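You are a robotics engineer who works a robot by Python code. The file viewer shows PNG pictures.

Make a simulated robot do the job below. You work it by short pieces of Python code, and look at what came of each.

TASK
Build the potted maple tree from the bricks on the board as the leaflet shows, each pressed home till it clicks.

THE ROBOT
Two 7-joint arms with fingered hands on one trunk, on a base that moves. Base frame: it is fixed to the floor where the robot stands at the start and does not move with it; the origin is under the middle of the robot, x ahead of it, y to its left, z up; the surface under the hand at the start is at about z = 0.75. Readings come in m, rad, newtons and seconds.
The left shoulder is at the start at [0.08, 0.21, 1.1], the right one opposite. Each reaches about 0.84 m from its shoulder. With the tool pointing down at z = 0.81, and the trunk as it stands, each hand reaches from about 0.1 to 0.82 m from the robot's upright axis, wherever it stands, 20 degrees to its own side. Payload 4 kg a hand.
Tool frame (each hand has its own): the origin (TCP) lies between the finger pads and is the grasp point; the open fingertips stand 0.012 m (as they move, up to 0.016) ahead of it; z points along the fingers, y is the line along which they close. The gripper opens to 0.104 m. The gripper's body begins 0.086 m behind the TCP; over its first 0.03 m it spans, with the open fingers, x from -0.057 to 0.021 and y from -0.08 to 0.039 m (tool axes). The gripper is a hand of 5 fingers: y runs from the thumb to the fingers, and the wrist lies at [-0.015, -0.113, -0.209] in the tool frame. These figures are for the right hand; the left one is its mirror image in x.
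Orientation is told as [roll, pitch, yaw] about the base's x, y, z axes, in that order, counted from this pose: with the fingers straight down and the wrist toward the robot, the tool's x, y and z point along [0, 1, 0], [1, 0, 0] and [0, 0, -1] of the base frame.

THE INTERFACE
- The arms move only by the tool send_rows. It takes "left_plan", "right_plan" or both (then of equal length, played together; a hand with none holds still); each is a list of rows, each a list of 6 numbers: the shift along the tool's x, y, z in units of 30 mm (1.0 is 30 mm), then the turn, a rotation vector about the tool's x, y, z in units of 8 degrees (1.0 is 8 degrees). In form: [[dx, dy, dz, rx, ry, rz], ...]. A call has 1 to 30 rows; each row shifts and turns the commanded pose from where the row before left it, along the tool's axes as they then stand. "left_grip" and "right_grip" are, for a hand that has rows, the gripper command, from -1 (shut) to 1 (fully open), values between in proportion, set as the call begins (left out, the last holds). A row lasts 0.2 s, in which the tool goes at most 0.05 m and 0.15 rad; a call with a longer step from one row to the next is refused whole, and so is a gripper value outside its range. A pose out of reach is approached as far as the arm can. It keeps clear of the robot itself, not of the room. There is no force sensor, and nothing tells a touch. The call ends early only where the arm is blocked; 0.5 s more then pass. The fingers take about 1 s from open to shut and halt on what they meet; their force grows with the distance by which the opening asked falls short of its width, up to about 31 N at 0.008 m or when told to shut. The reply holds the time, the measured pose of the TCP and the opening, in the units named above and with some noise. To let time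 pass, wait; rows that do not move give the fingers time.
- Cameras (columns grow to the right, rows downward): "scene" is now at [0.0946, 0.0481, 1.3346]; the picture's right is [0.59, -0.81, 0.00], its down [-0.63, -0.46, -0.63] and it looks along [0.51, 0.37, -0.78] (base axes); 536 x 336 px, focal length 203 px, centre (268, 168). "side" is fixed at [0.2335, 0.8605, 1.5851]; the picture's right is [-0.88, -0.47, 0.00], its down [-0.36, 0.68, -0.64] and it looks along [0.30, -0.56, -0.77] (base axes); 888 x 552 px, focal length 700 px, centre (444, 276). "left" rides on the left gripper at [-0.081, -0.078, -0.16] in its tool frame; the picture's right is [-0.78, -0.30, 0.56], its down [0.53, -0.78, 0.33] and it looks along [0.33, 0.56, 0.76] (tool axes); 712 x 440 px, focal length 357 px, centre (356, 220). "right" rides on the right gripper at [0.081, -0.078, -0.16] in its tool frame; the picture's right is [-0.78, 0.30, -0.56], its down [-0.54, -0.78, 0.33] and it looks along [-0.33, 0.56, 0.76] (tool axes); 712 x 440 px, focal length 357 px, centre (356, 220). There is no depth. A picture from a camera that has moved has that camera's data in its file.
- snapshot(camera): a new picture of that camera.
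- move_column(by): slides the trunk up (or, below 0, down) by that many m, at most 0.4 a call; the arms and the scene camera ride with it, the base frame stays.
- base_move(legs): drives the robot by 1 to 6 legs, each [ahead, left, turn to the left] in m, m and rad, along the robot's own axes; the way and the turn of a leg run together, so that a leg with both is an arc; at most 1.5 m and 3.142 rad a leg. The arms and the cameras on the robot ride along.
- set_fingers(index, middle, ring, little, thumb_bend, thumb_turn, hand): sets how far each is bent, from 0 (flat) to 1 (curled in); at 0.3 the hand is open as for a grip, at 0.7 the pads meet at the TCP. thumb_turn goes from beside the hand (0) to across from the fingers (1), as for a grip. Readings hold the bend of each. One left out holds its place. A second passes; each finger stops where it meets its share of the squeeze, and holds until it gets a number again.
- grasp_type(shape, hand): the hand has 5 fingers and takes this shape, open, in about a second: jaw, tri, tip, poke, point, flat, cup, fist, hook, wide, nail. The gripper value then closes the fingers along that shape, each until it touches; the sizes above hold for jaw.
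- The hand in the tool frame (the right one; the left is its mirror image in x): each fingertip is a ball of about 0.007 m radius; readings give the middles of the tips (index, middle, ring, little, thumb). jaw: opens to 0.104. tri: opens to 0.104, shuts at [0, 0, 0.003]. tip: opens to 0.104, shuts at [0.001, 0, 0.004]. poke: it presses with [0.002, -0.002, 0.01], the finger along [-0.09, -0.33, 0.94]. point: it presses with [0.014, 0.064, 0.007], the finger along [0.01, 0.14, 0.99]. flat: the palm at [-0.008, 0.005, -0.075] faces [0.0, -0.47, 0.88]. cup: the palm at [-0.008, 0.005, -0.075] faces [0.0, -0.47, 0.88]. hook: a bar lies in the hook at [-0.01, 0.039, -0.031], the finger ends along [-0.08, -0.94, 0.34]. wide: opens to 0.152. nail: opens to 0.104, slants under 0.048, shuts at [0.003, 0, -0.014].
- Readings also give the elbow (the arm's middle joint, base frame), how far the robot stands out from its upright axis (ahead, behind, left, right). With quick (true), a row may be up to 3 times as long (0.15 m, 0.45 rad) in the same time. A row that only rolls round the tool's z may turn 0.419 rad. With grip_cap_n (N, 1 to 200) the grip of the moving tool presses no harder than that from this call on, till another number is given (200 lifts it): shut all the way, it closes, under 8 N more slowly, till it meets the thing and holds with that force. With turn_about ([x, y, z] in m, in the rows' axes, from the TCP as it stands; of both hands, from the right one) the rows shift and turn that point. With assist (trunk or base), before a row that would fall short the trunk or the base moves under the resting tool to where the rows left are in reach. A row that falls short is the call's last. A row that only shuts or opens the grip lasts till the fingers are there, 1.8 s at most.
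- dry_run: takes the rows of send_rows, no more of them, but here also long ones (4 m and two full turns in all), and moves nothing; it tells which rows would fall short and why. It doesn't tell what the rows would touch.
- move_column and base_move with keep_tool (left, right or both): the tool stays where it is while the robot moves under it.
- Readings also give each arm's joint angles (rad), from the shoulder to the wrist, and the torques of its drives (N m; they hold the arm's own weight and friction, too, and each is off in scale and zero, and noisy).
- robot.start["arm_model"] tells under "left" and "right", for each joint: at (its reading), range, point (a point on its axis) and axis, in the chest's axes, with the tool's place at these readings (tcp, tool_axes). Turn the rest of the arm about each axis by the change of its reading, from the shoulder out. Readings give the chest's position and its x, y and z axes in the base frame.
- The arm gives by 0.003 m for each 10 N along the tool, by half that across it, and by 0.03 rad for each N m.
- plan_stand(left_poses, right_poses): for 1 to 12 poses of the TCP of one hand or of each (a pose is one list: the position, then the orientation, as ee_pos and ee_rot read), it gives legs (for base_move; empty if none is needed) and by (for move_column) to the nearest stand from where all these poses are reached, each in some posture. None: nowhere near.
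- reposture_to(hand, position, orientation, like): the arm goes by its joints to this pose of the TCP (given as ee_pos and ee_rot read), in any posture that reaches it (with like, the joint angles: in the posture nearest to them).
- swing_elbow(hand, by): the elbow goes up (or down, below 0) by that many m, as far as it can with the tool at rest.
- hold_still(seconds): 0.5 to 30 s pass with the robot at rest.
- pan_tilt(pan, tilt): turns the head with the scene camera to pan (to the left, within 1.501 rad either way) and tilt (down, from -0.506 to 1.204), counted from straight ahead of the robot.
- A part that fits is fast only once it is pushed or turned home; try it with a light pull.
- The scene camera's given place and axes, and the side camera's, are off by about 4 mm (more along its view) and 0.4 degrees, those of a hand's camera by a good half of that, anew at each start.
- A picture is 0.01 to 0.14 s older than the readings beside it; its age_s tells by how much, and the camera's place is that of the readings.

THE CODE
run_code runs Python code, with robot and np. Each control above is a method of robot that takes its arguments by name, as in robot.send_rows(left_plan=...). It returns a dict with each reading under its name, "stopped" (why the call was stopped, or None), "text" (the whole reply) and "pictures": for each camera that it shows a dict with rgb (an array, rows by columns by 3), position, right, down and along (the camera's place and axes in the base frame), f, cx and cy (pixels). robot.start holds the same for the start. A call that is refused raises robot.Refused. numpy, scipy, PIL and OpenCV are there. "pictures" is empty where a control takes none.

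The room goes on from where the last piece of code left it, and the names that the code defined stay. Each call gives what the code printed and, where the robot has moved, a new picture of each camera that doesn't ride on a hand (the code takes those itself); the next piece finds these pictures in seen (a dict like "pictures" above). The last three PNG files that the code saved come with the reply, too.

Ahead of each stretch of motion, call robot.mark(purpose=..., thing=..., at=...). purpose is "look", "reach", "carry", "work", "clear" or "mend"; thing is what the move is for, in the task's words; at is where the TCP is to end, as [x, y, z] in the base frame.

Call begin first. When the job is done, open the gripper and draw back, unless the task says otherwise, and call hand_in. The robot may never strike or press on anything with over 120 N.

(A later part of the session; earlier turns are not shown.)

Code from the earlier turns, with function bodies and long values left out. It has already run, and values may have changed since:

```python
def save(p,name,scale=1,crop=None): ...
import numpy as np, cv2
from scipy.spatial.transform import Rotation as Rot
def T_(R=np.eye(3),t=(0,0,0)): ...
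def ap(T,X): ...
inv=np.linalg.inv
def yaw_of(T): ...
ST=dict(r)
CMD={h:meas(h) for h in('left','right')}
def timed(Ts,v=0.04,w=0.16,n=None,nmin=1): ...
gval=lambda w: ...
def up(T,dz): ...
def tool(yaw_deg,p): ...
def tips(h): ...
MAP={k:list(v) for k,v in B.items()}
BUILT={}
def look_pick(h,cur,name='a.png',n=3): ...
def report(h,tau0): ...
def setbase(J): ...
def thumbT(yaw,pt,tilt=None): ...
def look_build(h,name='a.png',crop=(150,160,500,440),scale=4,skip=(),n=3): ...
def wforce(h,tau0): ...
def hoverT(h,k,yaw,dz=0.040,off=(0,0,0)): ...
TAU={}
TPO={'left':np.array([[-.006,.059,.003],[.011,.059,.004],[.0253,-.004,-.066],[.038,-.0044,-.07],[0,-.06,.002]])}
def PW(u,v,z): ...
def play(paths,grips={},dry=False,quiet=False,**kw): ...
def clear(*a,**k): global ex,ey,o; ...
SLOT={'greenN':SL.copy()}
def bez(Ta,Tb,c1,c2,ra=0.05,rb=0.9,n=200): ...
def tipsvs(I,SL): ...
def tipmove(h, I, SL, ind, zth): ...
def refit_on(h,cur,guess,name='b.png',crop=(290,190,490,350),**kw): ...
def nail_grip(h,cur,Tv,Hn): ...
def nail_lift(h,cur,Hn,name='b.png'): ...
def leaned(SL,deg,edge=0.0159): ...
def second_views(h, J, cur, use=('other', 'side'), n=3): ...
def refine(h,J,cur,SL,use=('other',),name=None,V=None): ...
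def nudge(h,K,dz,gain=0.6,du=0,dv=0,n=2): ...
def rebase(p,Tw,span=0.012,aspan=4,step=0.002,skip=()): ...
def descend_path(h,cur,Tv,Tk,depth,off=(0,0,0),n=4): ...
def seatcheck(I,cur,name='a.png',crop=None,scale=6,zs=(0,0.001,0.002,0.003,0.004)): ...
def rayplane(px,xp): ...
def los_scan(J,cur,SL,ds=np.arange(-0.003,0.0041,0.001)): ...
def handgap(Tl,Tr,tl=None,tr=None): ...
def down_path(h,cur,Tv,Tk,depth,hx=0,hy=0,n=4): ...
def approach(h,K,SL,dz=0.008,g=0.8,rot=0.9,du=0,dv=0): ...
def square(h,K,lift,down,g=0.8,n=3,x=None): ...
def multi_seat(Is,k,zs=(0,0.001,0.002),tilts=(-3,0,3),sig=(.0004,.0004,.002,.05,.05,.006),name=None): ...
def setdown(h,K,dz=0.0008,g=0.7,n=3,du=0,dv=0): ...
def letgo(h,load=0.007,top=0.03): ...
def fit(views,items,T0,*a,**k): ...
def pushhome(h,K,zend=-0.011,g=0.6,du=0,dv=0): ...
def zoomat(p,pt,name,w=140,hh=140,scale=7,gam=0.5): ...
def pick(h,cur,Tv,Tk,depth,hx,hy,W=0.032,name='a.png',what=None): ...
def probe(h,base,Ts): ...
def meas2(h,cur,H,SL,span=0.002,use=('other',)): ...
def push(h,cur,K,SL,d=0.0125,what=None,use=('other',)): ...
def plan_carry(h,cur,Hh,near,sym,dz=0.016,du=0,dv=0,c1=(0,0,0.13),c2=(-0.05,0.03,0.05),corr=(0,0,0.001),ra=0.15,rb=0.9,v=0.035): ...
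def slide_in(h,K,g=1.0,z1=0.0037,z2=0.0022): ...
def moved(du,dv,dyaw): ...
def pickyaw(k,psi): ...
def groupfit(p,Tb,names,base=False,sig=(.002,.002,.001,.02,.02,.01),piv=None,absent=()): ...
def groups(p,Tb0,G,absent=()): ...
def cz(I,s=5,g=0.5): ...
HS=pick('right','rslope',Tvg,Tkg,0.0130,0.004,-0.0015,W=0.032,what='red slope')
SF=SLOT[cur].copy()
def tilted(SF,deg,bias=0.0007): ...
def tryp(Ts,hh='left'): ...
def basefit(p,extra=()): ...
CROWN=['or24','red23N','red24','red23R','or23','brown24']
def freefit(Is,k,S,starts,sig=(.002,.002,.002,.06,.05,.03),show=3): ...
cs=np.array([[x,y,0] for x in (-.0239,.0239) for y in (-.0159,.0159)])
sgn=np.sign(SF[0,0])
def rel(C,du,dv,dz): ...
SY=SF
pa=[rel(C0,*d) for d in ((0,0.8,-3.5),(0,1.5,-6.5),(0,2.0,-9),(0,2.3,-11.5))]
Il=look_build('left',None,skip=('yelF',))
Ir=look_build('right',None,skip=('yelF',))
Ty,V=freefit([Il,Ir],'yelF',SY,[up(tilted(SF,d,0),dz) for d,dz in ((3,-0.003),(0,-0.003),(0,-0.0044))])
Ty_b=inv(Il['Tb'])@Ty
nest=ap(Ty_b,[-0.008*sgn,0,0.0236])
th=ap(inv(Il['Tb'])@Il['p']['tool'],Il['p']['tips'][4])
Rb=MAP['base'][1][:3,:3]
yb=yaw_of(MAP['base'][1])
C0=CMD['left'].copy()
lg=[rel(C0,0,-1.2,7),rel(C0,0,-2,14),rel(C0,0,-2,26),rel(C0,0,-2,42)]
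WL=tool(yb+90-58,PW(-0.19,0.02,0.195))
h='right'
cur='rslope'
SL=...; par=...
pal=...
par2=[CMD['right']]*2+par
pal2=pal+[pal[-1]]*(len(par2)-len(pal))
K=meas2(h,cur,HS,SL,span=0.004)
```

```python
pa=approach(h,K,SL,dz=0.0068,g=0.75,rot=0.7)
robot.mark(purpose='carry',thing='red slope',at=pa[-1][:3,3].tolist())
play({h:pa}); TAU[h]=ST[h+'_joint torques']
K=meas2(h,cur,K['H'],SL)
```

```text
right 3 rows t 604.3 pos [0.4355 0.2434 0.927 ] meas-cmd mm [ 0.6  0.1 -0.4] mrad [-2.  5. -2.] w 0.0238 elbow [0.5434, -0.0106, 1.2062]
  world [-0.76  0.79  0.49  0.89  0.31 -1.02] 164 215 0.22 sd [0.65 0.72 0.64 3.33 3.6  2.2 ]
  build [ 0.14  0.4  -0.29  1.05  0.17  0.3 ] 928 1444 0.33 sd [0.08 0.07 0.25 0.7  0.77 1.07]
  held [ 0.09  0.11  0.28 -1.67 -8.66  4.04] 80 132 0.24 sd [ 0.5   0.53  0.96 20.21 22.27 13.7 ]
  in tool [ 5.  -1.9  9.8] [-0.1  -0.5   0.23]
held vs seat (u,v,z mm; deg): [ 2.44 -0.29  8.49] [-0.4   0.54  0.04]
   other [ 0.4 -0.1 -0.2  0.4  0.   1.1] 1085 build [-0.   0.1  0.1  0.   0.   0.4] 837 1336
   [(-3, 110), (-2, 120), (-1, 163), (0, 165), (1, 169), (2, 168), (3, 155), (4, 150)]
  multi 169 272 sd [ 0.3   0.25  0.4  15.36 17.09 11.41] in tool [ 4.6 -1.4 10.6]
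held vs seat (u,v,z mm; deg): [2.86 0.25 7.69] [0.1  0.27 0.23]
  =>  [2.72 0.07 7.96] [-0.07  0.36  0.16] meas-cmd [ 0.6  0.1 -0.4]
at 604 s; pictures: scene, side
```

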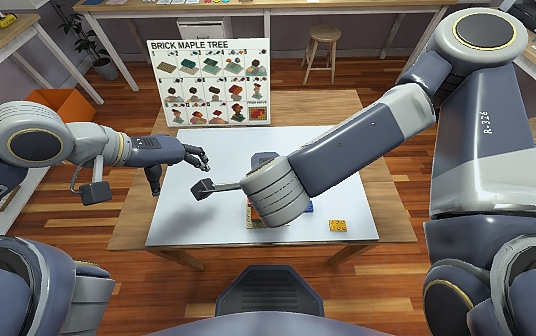

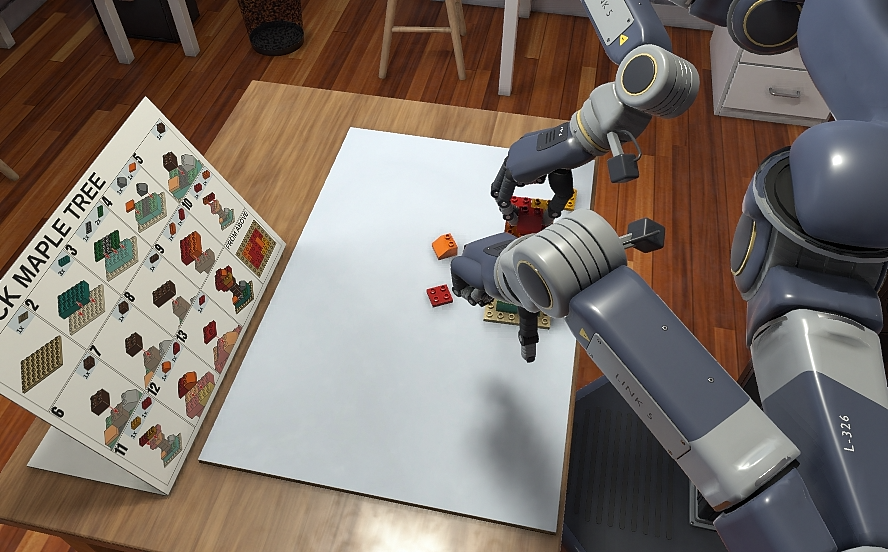

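```python
pa=setdown(h,K,dz=0.0056,g=0.9,n=2)
robot.mark(purpose='carry',thing='red slope',at=pa[-1][:3,3].tolist())
play({h:pa})
K=meas2(h,cur,K['H'],SL)
```

```text
right 2 rows t 605.1 pos [0.4355 0.2439 0.9247] meas-cmd mm [ 1.4 -1.7 -0.4] mrad [-2.  5.  0.] w 0.0238 elbow [0.5463, -0.0036, 1.2024]
  world [ 0.42  0.76  0.77  0.91 -0.65 -0.48] 159 207 0.22 sd [0.66 0.7  0.7  3.36 3.63 2.33]
  build [ 0.07  0.5  -0.33  1.06 -1.04 -0.46] 916 1426 0.33 sd [0.08 0.08 0.25 0.72 0.78 1.1 ]
  held [ 0.19  0.21  0.38 -1.58 -6.04 -1.72] 85 132 0.27 sd [ 0.5   0.53  0.97 21.69 21.25 13.41]
  in tool [ 4.8 -1.5 10.3] [-0.09 -0.35 -0.1 ]
held vs seat (u,v,z mm; deg): [0.34 0.26 4.64] [0.15 0.58 0.13]
   other [ 0.3 -0.2 -0.   1.3  0.4  1.8] 1105 build [-0.1  0.   0.1  0.   0.1  0.3] 849 1337
   [(-3, 154), (-2, 169), (-1, 175), (0, 172), (1, 168), (2, 163), (3, 147), (4, 126)]
  multi 175 271 sd [ 0.27  0.24  0.39 15.56 16.47 11.11] in tool [ 5.  -1.6 10. ]
held vs seat (u,v,z mm; deg): [0.22 0.17 4.88] [ 0.26  0.22 -0.02]
  =>  [0.26 0.2  4.8 ] [0.22 0.34 0.03] meas-cmd [ 1.4 -1.7 -0.4]
at 605 s; pictures: scene, side
```

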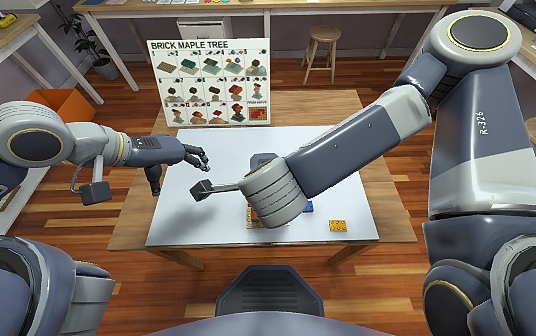

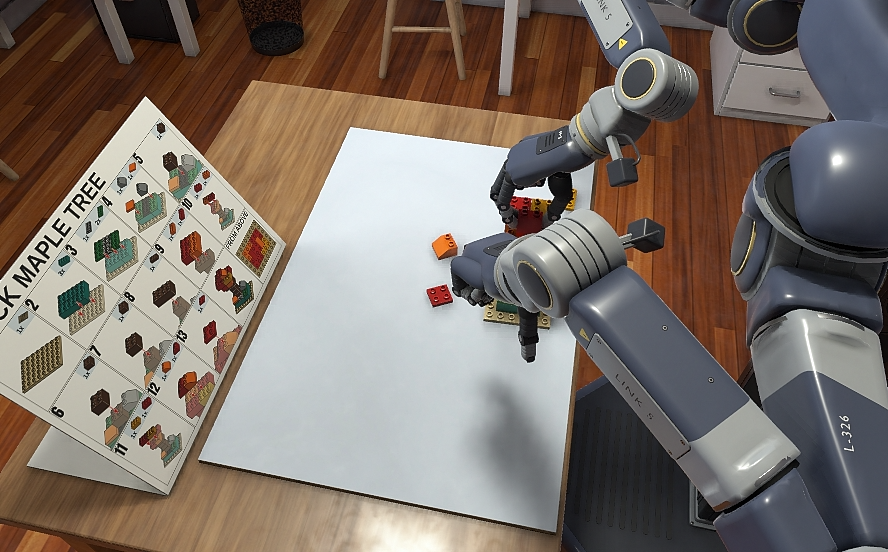

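```python
pa=nudge(h,K,0.0015,gain=0.7,n=2)
robot.mark(purpose='carry',thing='red slope',at=pa[-1][:3,3].tolist())
play({h:pa})
K=meas2(h,cur,K['H'],SL);report(h,TAU[h])
zoomat(K['V'][0],(K['Tb']@SL)[:3,3]+[0,0,0.0],'b.png',150,130,7)
```

```text
right 2 rows t 605.9 pos [0.4355 0.2458 0.9232] meas-cmd mm [1.6 0.1 1.4] mrad [-1.  3.  0.] w 0.0239 elbow [0.546, -0.0025, 1.2032]
  world [-0.54  1.02 -1.17  1.49  0.44 -0.66] 165 215 0.22 sd [0.65 0.69 0.64 3.33 3.63 2.24]
  build [ 0.24  0.46 -0.52  1.31 -5.87 -0.05] 891 1421 0.32 sd [0.09 0.08 0.26 0.72 0.78 1.11]
  held [-0.08  0.17  0.51  4.4  -0.98 -1.68] 90 131 0.22 sd [ 0.46  0.51  0.93 21.12 20.7  12.85]
  in tool [ 4.9 -1.9  9.5] [ 0.25 -0.06 -0.1 ]
held vs seat (u,v,z mm; deg): [-0.47 -0.34  4.14] [ 0.12  0.61 -0.06]
   other [ 0.2  0.   0.  -0.4  0.6  0.8] 1094 build [-0.   0.   0.1 -0.   0.   0.1] 849 1331
   [(-3, 125), (-2, 169), (-1, 178), (0, 182), (1, 185), (2, 184), (3, 170), (4, 160)]
  multi 185 272 sd [ 0.26  0.24  0.38 15.21 16.41 10.85] in tool [ 4.5 -1.4 10.2]
held vs seat (u,v,z mm; deg): [-0.14  0.14  3.46] [0.59 0.44 0.21]
  =>  [-0.25 -0.02  3.69] [0.43 0.5  0.12] meas-cmd [1.6 0.1 1.4]
 w 0.0239 tips [[8.0, 19.3, 4.3], [-9.0, 19.2, 3.8], [-0.2, -21.7, 2.7]] F tool [-0.3  0.2 -2. ]
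at 606 s; pictures: scene, side, b.png
```

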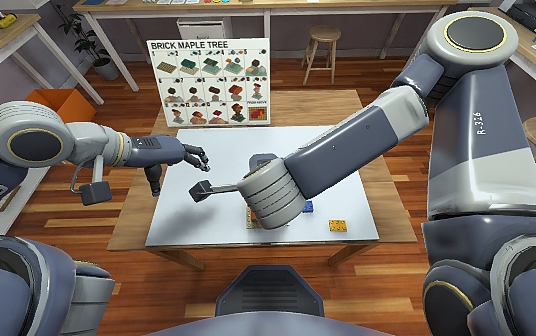

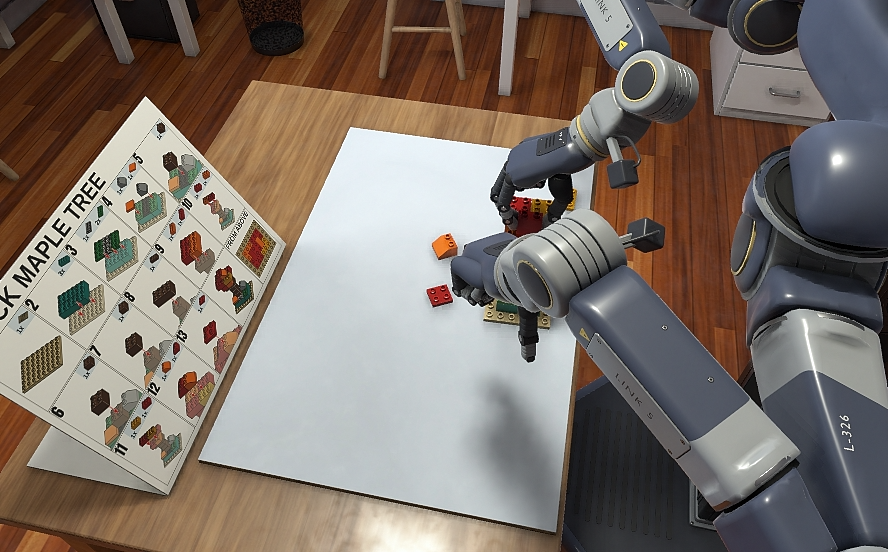

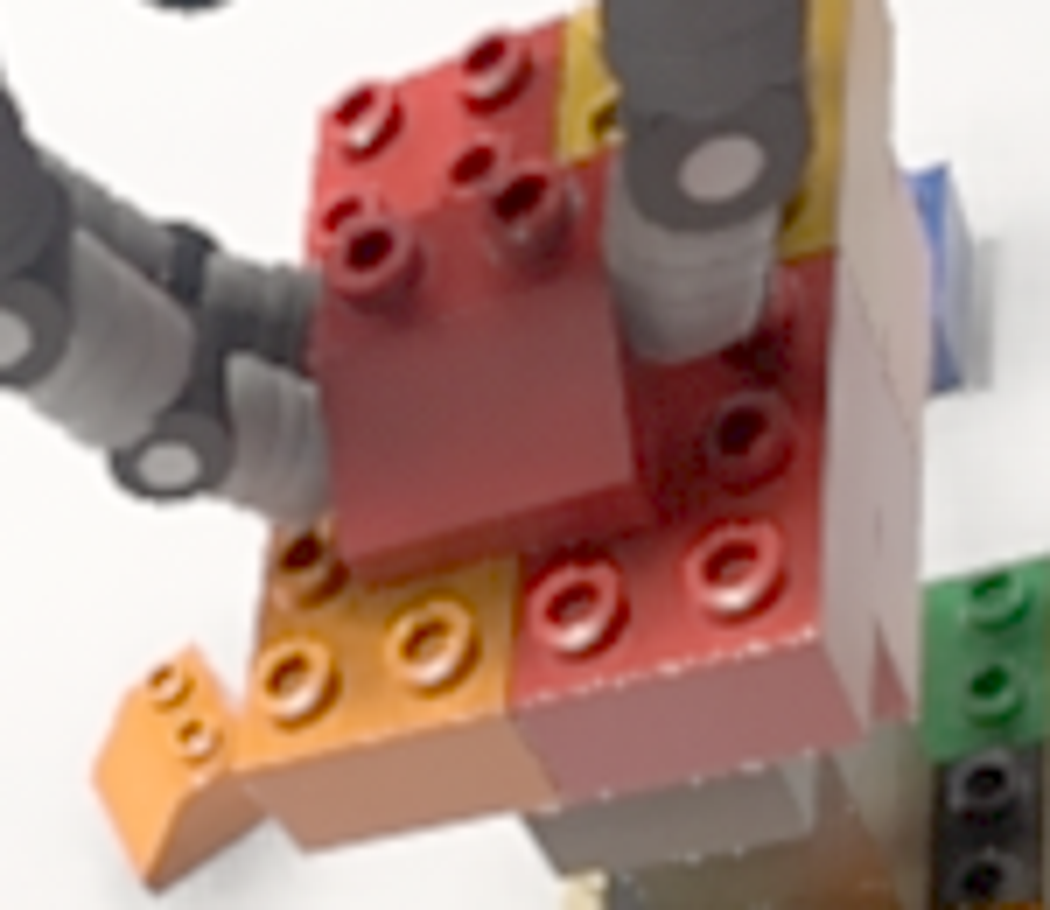

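```python
pa=[up(CMD[h],-0.002),up(CMD[h],-0.004)]
robot.mark(purpose='work',thing='red slope',at=pa[-1][:3,3].tolist())
play({h:pa})
K=meas2(h,cur,K['H'],SL);report(h,TAU[h])
BUILT[cur]=SL.copy()
lg=letgo(h,0.0035,0.014)[:4]
G=thumbT(yb+90,ap(MAP['base'][1],SL[:3,3]+[0.0015,0,0.0192+0.003+0.020]));G[:3,3]-=(K['Tv'][:3,3]-CMD[h][:3,3])*np.array([.5,.5,0])
pa=timed(bez(lg[-1],G,lg[-1][:3,3]+[0,0,0.04],G[:3,3]+Rb@np.array([0,-0.025,0.012]),0.15,0.95),v=0.02,w=0.12)
LOOSEON=[cur]
print(len(pa),clear(h,pa,tp=TPO[h] if isinstance(TPO,dict) else TPO),handgap([CMD['left']]*len(pa),pa))
play({h:lg+pa+[up(G,-0.035)]},dry=True)
```

```text
right 2 rows t 606.6 pos [0.4349 0.245  0.9221] meas-cmd mm [ 1.  -0.7  4.3] mrad [2. 3. 0.] w 0.0238 elbow [0.5447, -0.0008, 1.2026]
  world [ 0.23  0.94 -0.65  1.   -0.    0.02] 159 211 0.22 sd [0.65 0.69 0.66 3.34 3.63 2.27]
  build [  0.24   0.36  -0.36   0.66 -11.7   -0.71] 917 1419 0.35 sd [0.09 0.08 0.27 0.72 0.76 1.1 ]
  held [  0.12   0.3    0.65   5.   -10.1   -1.74] 86 131 0.24 sd [ 0.46  0.51  0.94 21.42 20.93 12.78]
  in tool [ 4.8 -1.8  9.5] [ 0.29 -0.58 -0.1 ]
held vs seat (u,v,z mm; deg): [-0.36 -0.1   3.25] [0.42 1.47 0.15]
   other [ 0.7  0.2 -1.   0.4  0.3  1.5] 1029 build [-0.   0.   0.1 -0.  -0.1  0.6] 779 1320
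   [(-3, 153), (-2, 165), (-1, 169), (0, 168), (1, 170), (2, 169), (3, 161), (4, 136)]
  multi 170 271 sd [ 0.26  0.23  0.38 14.82 16.1  10.71] in tool [ 4.6 -1.5  9.9]
held vs seat (u,v,z mm; deg): [-0.17  0.11  2.87] [0.47 1.38 0.29]
  =>  [-0.23  0.04  2.99] [0.45 1.41 0.24] meas-cmd [ 1.  -0.7  4.3]
 w 0.0238 tips [[8.0, 19.3, 4.3], [-9.0, 19.2, 3.8], [-0.2, -21.7, 2.7]] F tool [ -0.4  -0.8 -10.3]
8 [(11.4, 'rslope', 7.0), (26.3, 'red23R', 0.0), (26.7, 'or23', 0.0), (26.7, 'red23N', 0.0)] (54, 4, [-85.0, -85.0, -168.0, 32.0], [85.0, -85.0, -168.0, 32.0])
13 rows every row is in reach
right fingertips at the last pose, as now bent (base frame): [[0.502, 0.28, 0.937], [0.508, 0.264, 0.937], [0.473, 0.235, 0.997], [0.475, 0.223, 1.001], [0.468, 0.259, 0.926]]
at 607 s; pictures: scene, side
```

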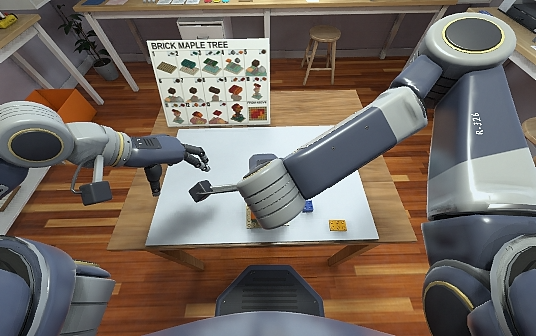

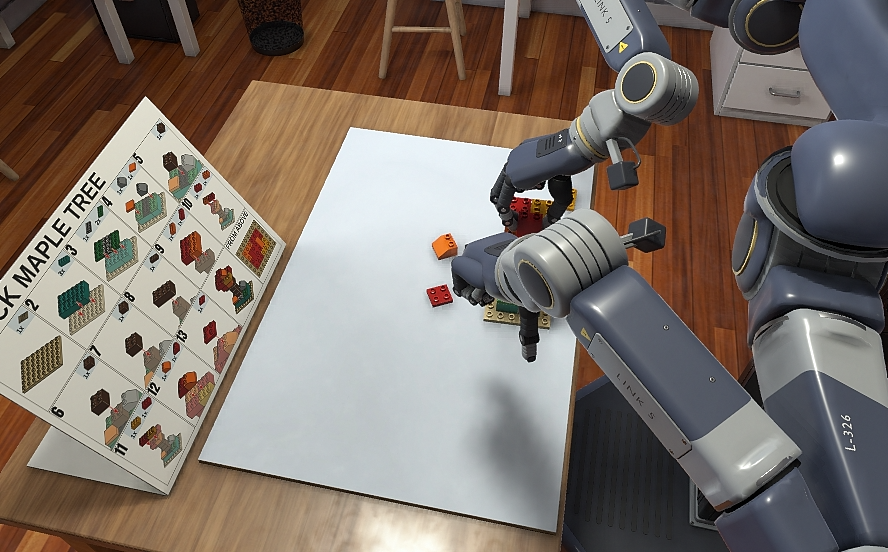

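```python
robot.mark(purpose='clear',thing='red slope',at=lg[-1][:3,3].tolist())
play({h:lg},{h:gval(0.046)})
robot.mark(purpose='reach',thing='red slope',at=pa[-1][:3,3].tolist())
play({h:pa},{h:1.0});TAU[h]=ST[h+'_joint torques']
def crownlook(k,starts,oh):
    Ia=look_build(h,None,skip=(k,));Ib=look_build(oh,None,skip=(k,))
    T,V=freefit([Ia,Ib],k,BUILT[k],starts,sig=(.001,.001,.002,.05,.05,.02))
    Tb_=inv(Ia['Tb'])@T
    th=ap(inv(Ia['Tb'])@Ia['p']['tool'],Ia['p']['tips'][4]);print('thumb vs seat',np.round((th-BUILT[k][:3,3])*1000,1))
    zoomat(Ia['p'],(Ia['Tb']@BUILT[k])[:3,3]+[0,0,0.01],'a.png',170,150,6)
    zoomat(Ib['p'],(Ib['Tb']@BUILT[k])[:3,3]+[0,0,0.0],'b.png',170,150,6)
    return Ia,Ib,Tb_,th
def starts(S,zs,tus=(0,),tvs=(0,)):
    return [T_(t=S[:3,3]+[0,0,z])@T_(Rot.from_euler('xy',[a,b],degrees=True).as_matrix())@T_(S[:3,:3]) for z in zs for a in tus for b in tvs]
Ia,Ib,Ts,th=crownlook(cur,starts(SL,(0.002,0.0035),(0,),(-3,0,3)),'left')
```

```text
right 4 rows t 607.9 pos [0.4355 0.2457 0.9296] meas-cmd mm [ 1.6  0.  -0.3] mrad [-3.  4. -1.] w 0.046 elbow [0.547, -0.0045, 1.2064]
right 8 rows t 610.0 pos [0.4857 0.2662 0.9691] meas-cmd mm [ 0.7  0.9 -2.2] mrad [-5.  0. -1.] w 0.0983 elbow [0.5346, -0.002, 1.2353]
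  world [-0.3  0.3 -0.1  0.7  0.4 -0.7] 258 build [ 0.   0.3 -0.2  1.2 -9.5  0.1] 251 400
  world [ 0.9 -0.2 -1.2  1.4  0.3  0.8] 251 build [-0.3  0.1  0.1  0.1 -7.4  0.5] 1178 1947
   rslope (126, [-0.3, -0.02, 2.7], [0.2, 1.6, 0.1]) of 202
   rslope (125, [-0.2, 0.02, 2.72], [0.3, 0.9, 0.0]) of 203
   rslope (125, [-0.26, 0.02, 2.58], [0.1, 1.7, 0.1]) of 201
thumb vs seat [ 3.8  2.  40.7]
at 610 s; pictures: scene, side, a.png, b.png
```

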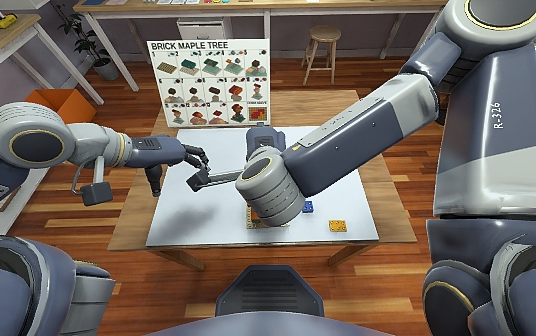

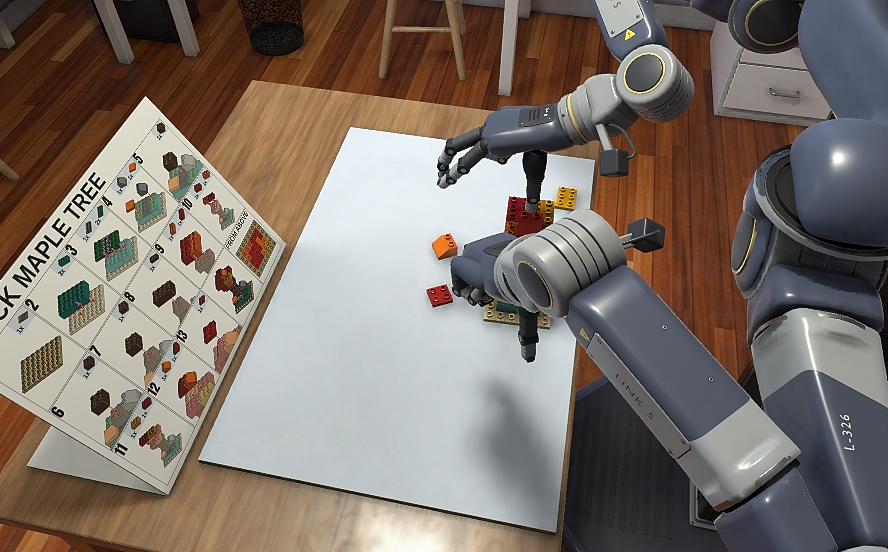

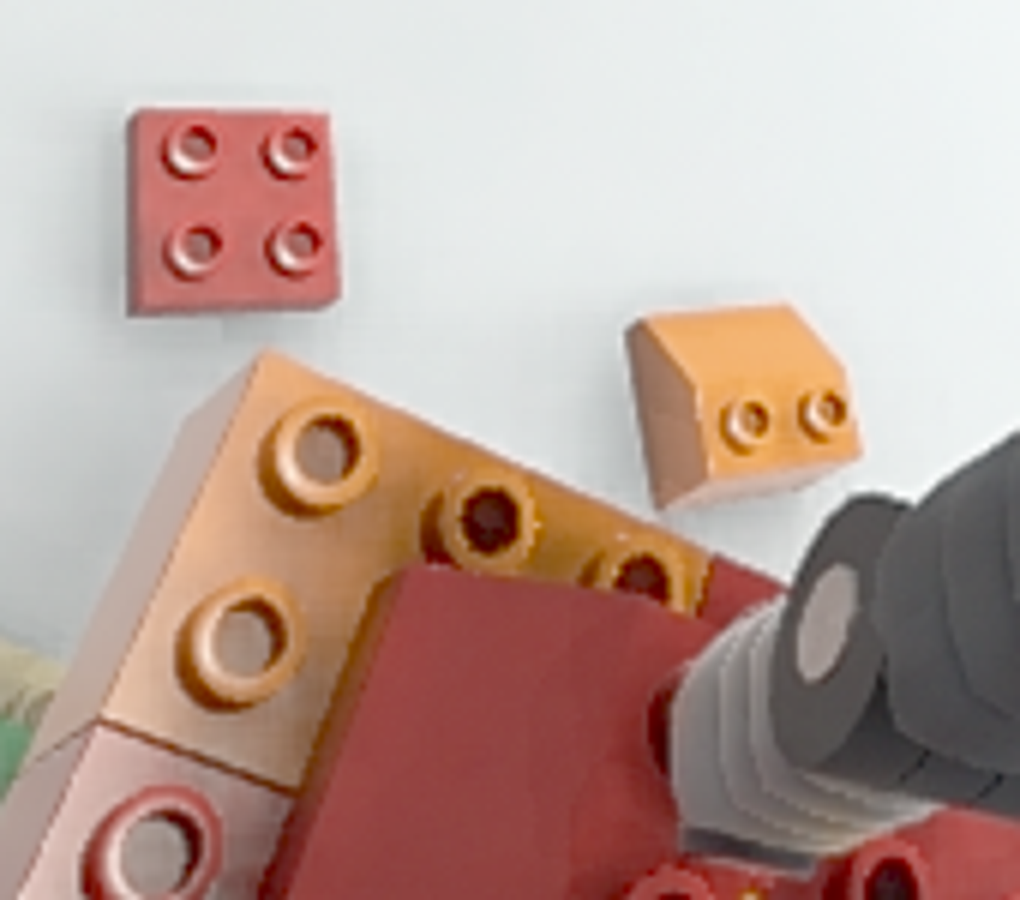

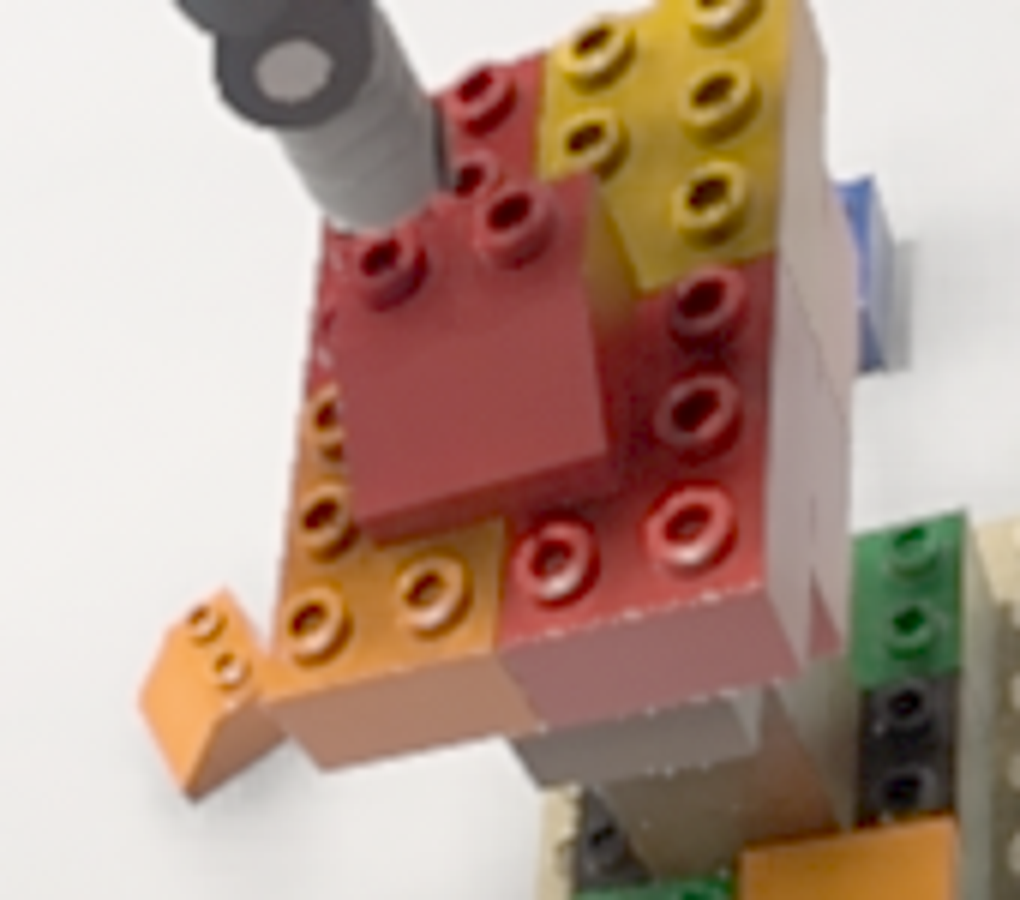

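```python
C0=CMD[h].copy()
pa=[rel(C0,-1.8,-1.6,-6),rel(C0,-2.4,-2.0,-12)]
robot.mark(purpose='reach',thing='red slope',at=pa[-1][:3,3].tolist())
play({h:pa});TAU[h]=ST[h+'_joint torques']
Ia,Ib,Ts,th=crownlook(cur,starts(SL,(0.0025,),(0,),(0,2)),'left')
```

```text
right 2 rows t 610.9 pos [0.4841 0.2683 0.958 ] meas-cmd mm [ 1.8  1.4 -1.3] mrad [-3.  1. -0.] w 0.0983 elbow [0.5352, 0.0069, 1.2311]
  world [-0.9  1.  -0.1  1.2  0.5 -0.6] 243 build [-0.   0.3 -0.1  1.6 -9.1  0.7] 277 449
  world [ 0.6 -0.2 -1.2  1.4  0.3  0.7] 254 build [-0.1  0.4 -0.1  0.8 -7.5  1. ] 1157 1948
   rslope (113, [-0.08, 0.08, 2.77], [0.2, 0.7, 0.0]) of 200
   rslope (113, [-0.18, 0.06, 2.73], [0.1, 1.3, 0.1]) of 200
thumb vs seat [ 0.2 -0.4 29.8]
at 611 s; pictures: scene, side, a.png, b.png
```

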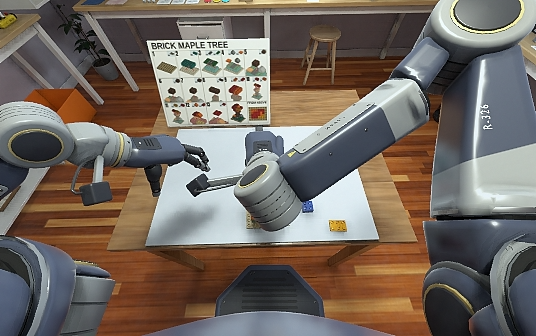

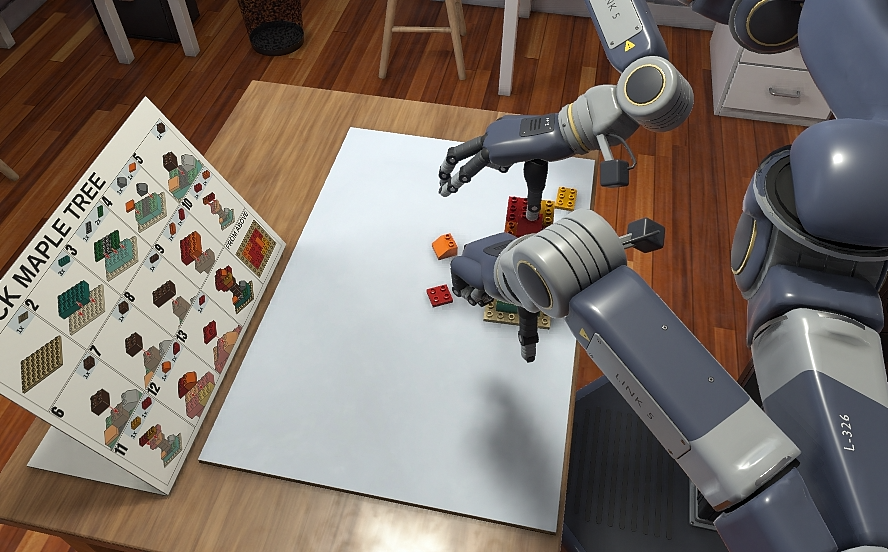

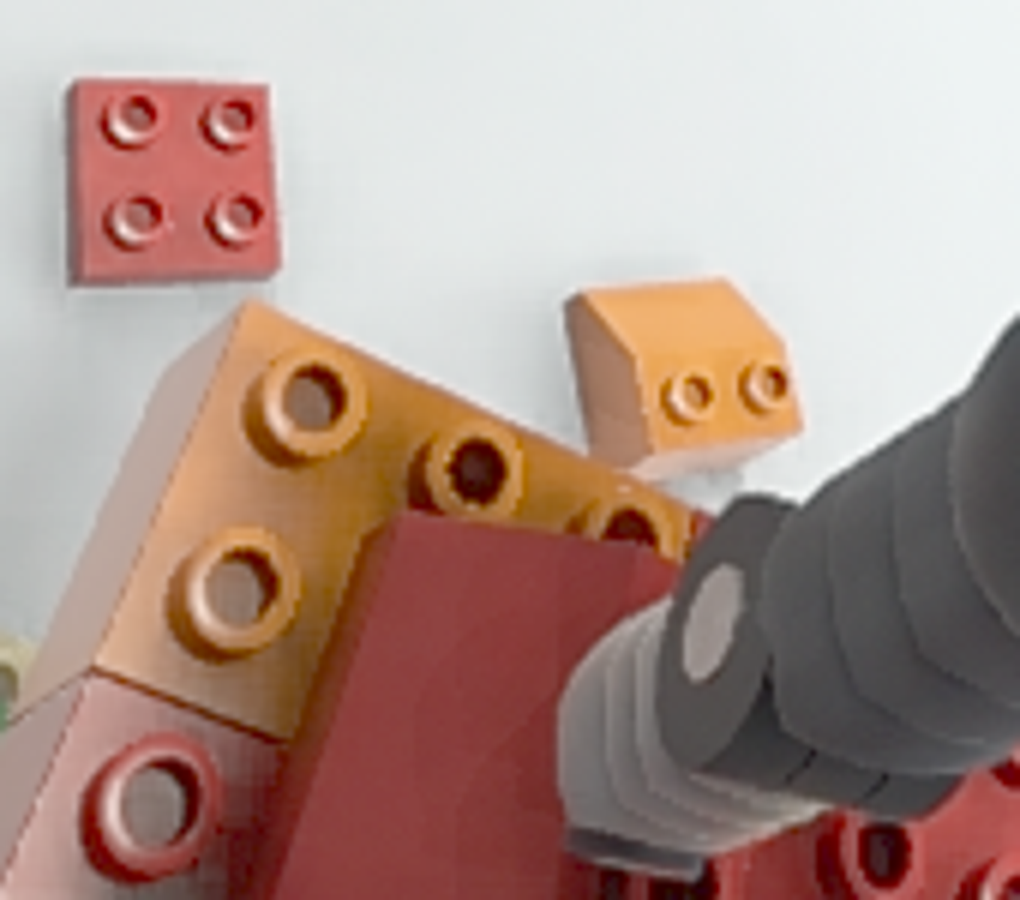

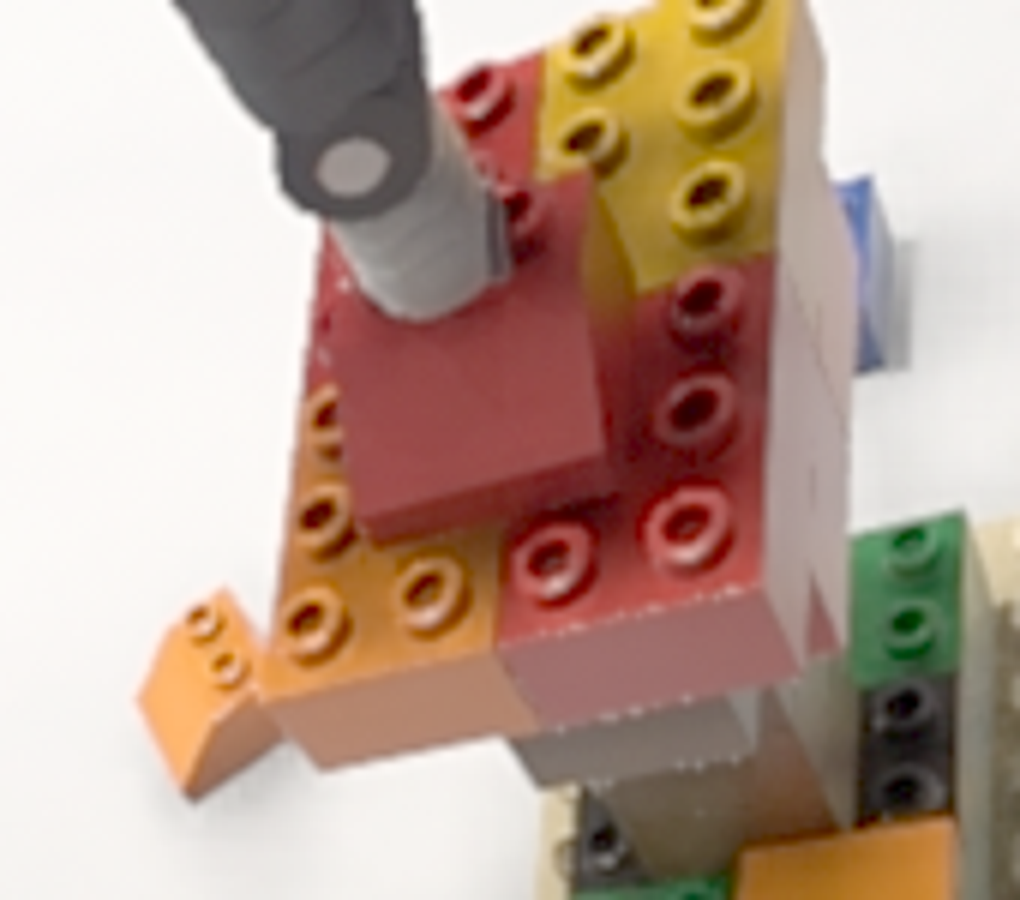

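```python
C0=CMD[h].copy()
pa=[rel(C0,*d) for d in ((1.4,0.8,-3),(1.6,1.2,-7.5),(1.8,1.7,-12),(1.9,2.2,-16),(2.0,2.6,-19.5))]
robot.mark(purpose='work',thing='red slope',at=pa[-1][:3,3].tolist())
play({h:pa});print('F',np.round(wforce(h,TAU[h]),1))
Ia,Ib,Ts,th=crownlook(cur,starts(SL,(0.0,0.0015),(-2,2),(-2,2)),'left')
```

```text
right 5 rows t 612.3 pos [0.4858 0.2696 0.9522] meas-cmd mm [ 0.4  3.7 12.4] mrad [-11.  43.   1.] w 0.0982 elbow [0.5379, 0.0011, 1.2261]
F [-1.9 -5.6 25.6]
  world [ 0.1  0.1 -0.5  1.2  0.7 -2.6] 251 build [ 0.1  0.1 -0.2  7.7 -4.2 -0.9] 292 478
  world [ 0.9 -1.8 -0.8 -0.1  0.1 -0.2] 238 build [-0.2  0.3  0.1  7.6 -2.8  1.9] 1145 1945
   rslope (113, [-0.07, -0.09, 0.02], [-0.2, -0.6, -0.1]) of 190
   rslope (112, [-0.26, -0.15, -0.0], [-0.3, 0.4, -0.1]) of 190
   rslope (111, [-0.21, -0.11, -0.14], [-0.4, 0.5, -0.1]) of 190
thumb vs seat [ 0.7  0.1 25.8]
at 612 s; pictures: scene, side, a.png, b.png
```

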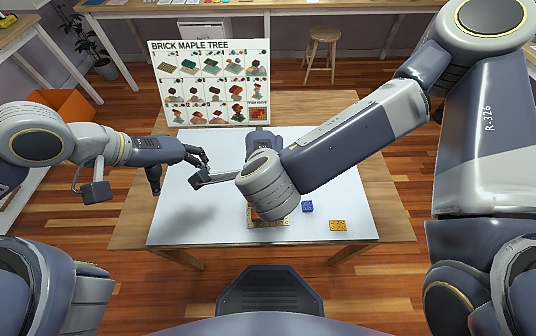

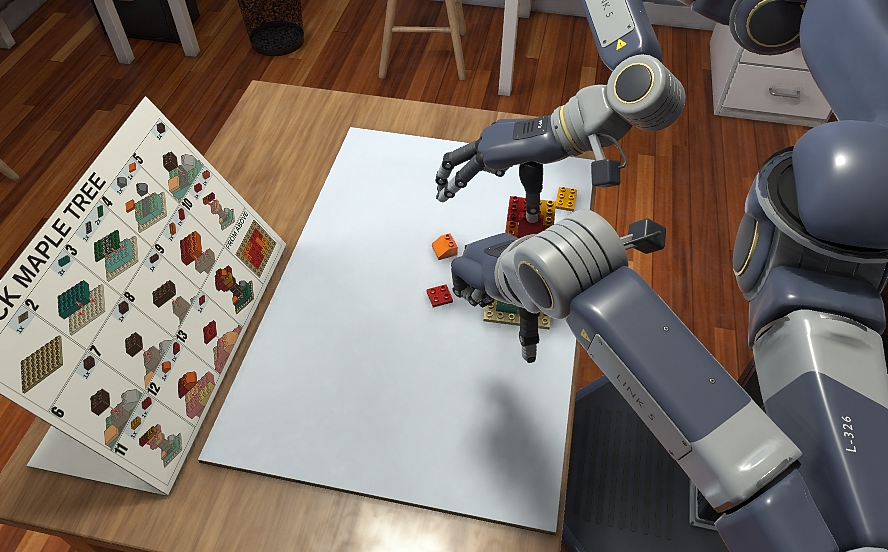

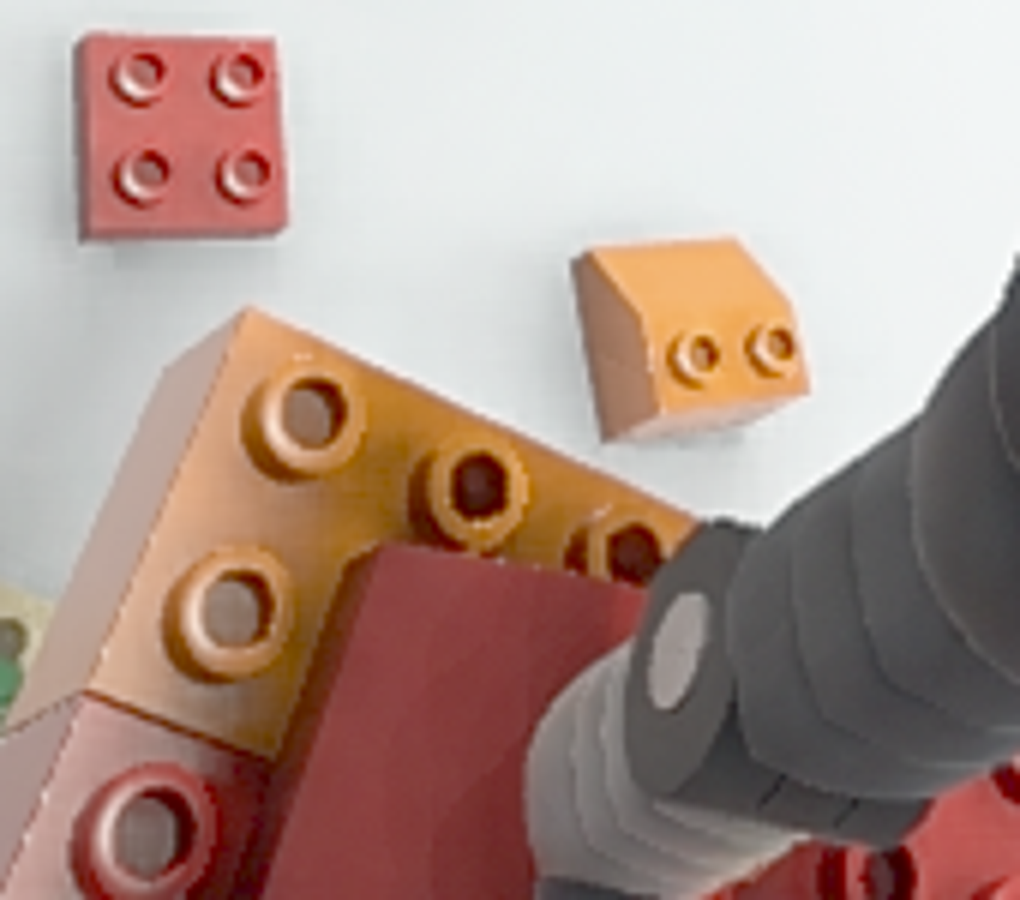

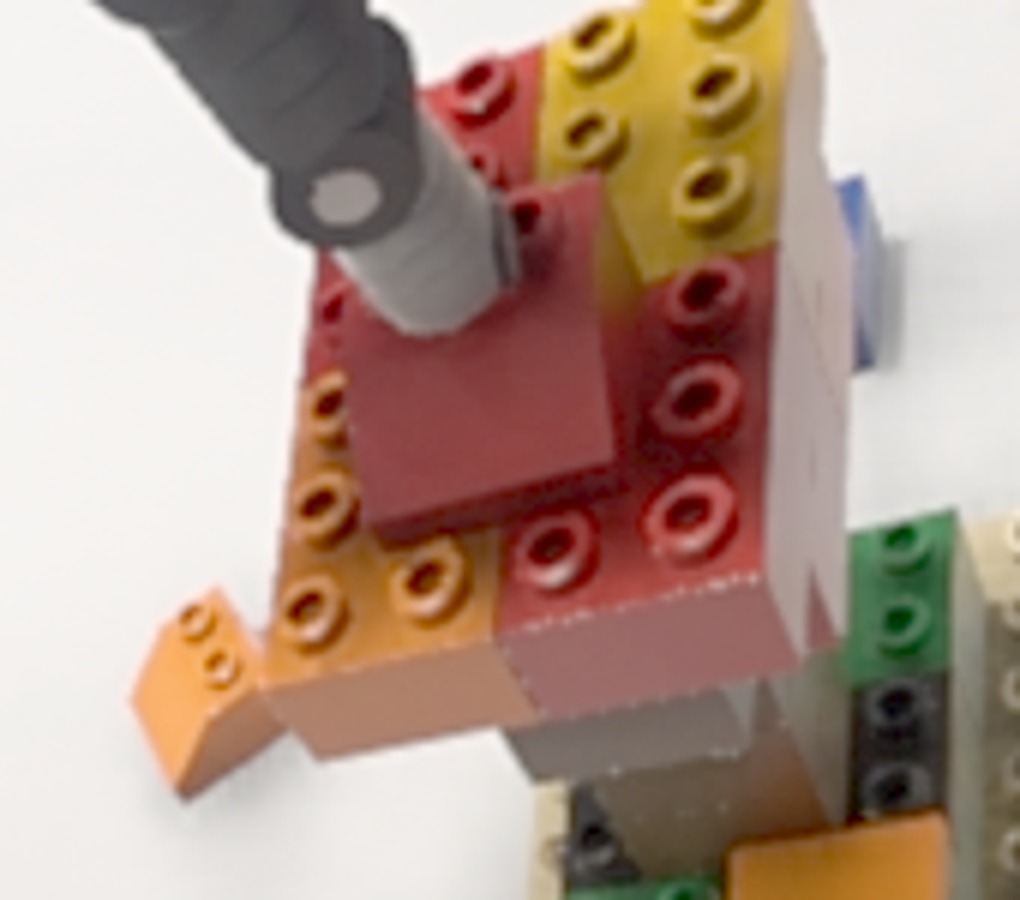

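```python
LOOSEON=[]
C0=CMD[h].copy()
lg=[rel(C0,0,0,7),rel(C0,-0.3,-0.6,14),rel(C0,-0.3,-1,26),rel(C0,-0.3,-1,42)]
yw=(pickyaw('oslope',0)-yb-90+180)%360-180+yb+90
Hv=hoverT('right','oslope',yw,0.046);Hv[:3,3]+=Hv[:3,0]*0.001
tr=timed(bez(lg[-1],Hv,lg[-1][:3,3]+Rb@np.array([0.05,0.05,0.03]),Hv[:3,3]+Rb@np.array([0.02,0.03,0.17]),0.05,0.8),v=0.035,w=0.16)
print(len(tr),clear('right',tr[:6],tp=tips('right')),clear('right',tr[4:]),handgap([CMD['left']]*len(tr),tr))
dn=[up(Hv,-0.033)];print(clear('right',dn,skip=('oslope',)))
play({'right':lg+tr+dn},dry=True)
```

```text
22 [(26.5, 'rslope', 0.0), (45.7, 'or23', 0.0), (45.8, 'red23R', 0.0), (46.0, 'red23N', 0.0)] [(28.8, 'redpl', 17.0), (38.1, 'oslope', 17.0), (42.3, 'base', 17.0), (45.7, 'grey', 17.0)] (64, 0, [-85.0, -85.0, -168.0, 32.0], [85.0, -85.0, -168.0, 32.0])
[(10.6, 'redpl', 0.0), (30.4, 'base', 0.0), (45.2, 'black', 0.0), (45.2, 'greenF', 0.0)]
27 rows every row is in reach
right fingertips at the last pose, as now bent (base frame): [[0.527, 0.245, 0.771], [0.537, 0.26, 0.77], [0.598, 0.228, 0.829], [0.606, 0.236, 0.836], [0.623, 0.174, 0.773]]
at 612 s; pictures: scene, side
```

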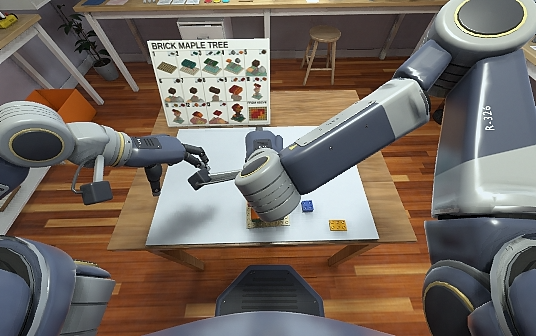

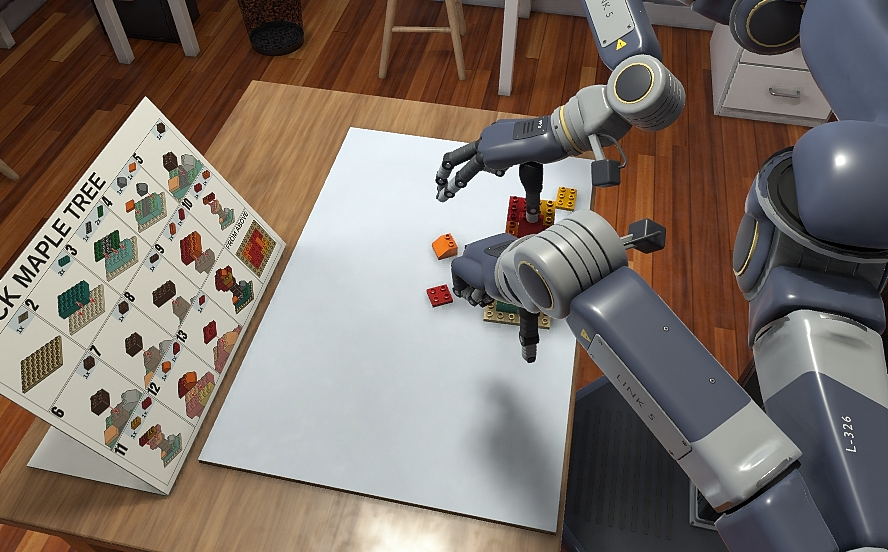

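```python
robot.mark(purpose='clear',thing='red slope',at=lg[-1][:3,3].tolist())
play({'right':lg})
robot.mark(purpose='reach',thing='orange slope',at=tr[-1][:3,3].tolist())
play({'right':tr},{'right':gval(0.052)})
Il=look_build('left',None)
for k in ('rslope','yelF'): multi_seat([Il],k,zs=(0,0.001),tilts=(-2,2))
zoomat(Il['p'],(Il['Tb']@SLOT['rslope'])[:3,3],'b.png',170,150,6)
pg,Tvg,Tkg,ig=look_pick('right','oslope','c.png')
save(pg,'r.png',2)
```

```text
right 4 rows t 613.7 pos [0.488  0.2672 0.9823] meas-cmd mm [3.6 1.4 0.5] mrad [-5. -1. -2.] w 0.0975 elbow [0.5327, -0.0053, 1.2457]
right 22 rows t 618.9 pos [0.5765 0.2135 0.8071] meas-cmd mm [ 2.6 -0.4 -0.2] mrad [-6.  0. -1.] w 0.051 elbow [0.5344, -0.1135, 1.0539]
  world [ 1.1 -1.4 -1.5  1.3  0.3  0.2] 213 build [-0.   0.3 -0.1  0.5 -5.3 -1. ] 1339 2097
   rslope (118, [0.08, -0.08, 0.11], [0.0, -1.3, 0.0]) of 152
   rslope (117, [0.07, -0.02, 0.21], [0.5, -1.6, 0.1]) of 152
   rslope (117, [0.08, -0.02, 0.27], [0.6, -1.8, 0.1]) of 152
   yelF (93, [-0.06, 0.23, 0.19], [0.2, -0.3, 0.0]) of 145
   yelF (92, [-0.05, 0.15, 0.09], [-0.3, -0.2, 0.1]) of 145
   yelF (85, [-0.04, 0.17, 0.27], [0.1, -1.0, 0.1]) of 145
world [ 0.09 -0.07  0.38 -3.19 -0.34 -0.39] 1218 1675 0.3
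brick [-0.25  0.2   0.   -0.05  0.06  1.28] 135 159 0.25 sd [0.14 0.15 0.2  1.98 1.96 7.88]
vis-cmd [2.2 1.2 0.5] [-3.1 -0.2  0.3] brick in tool [ 0.1  1.1 45.1]
at 619 s; pictures: scene, side, b.png, c.png, r.png
```

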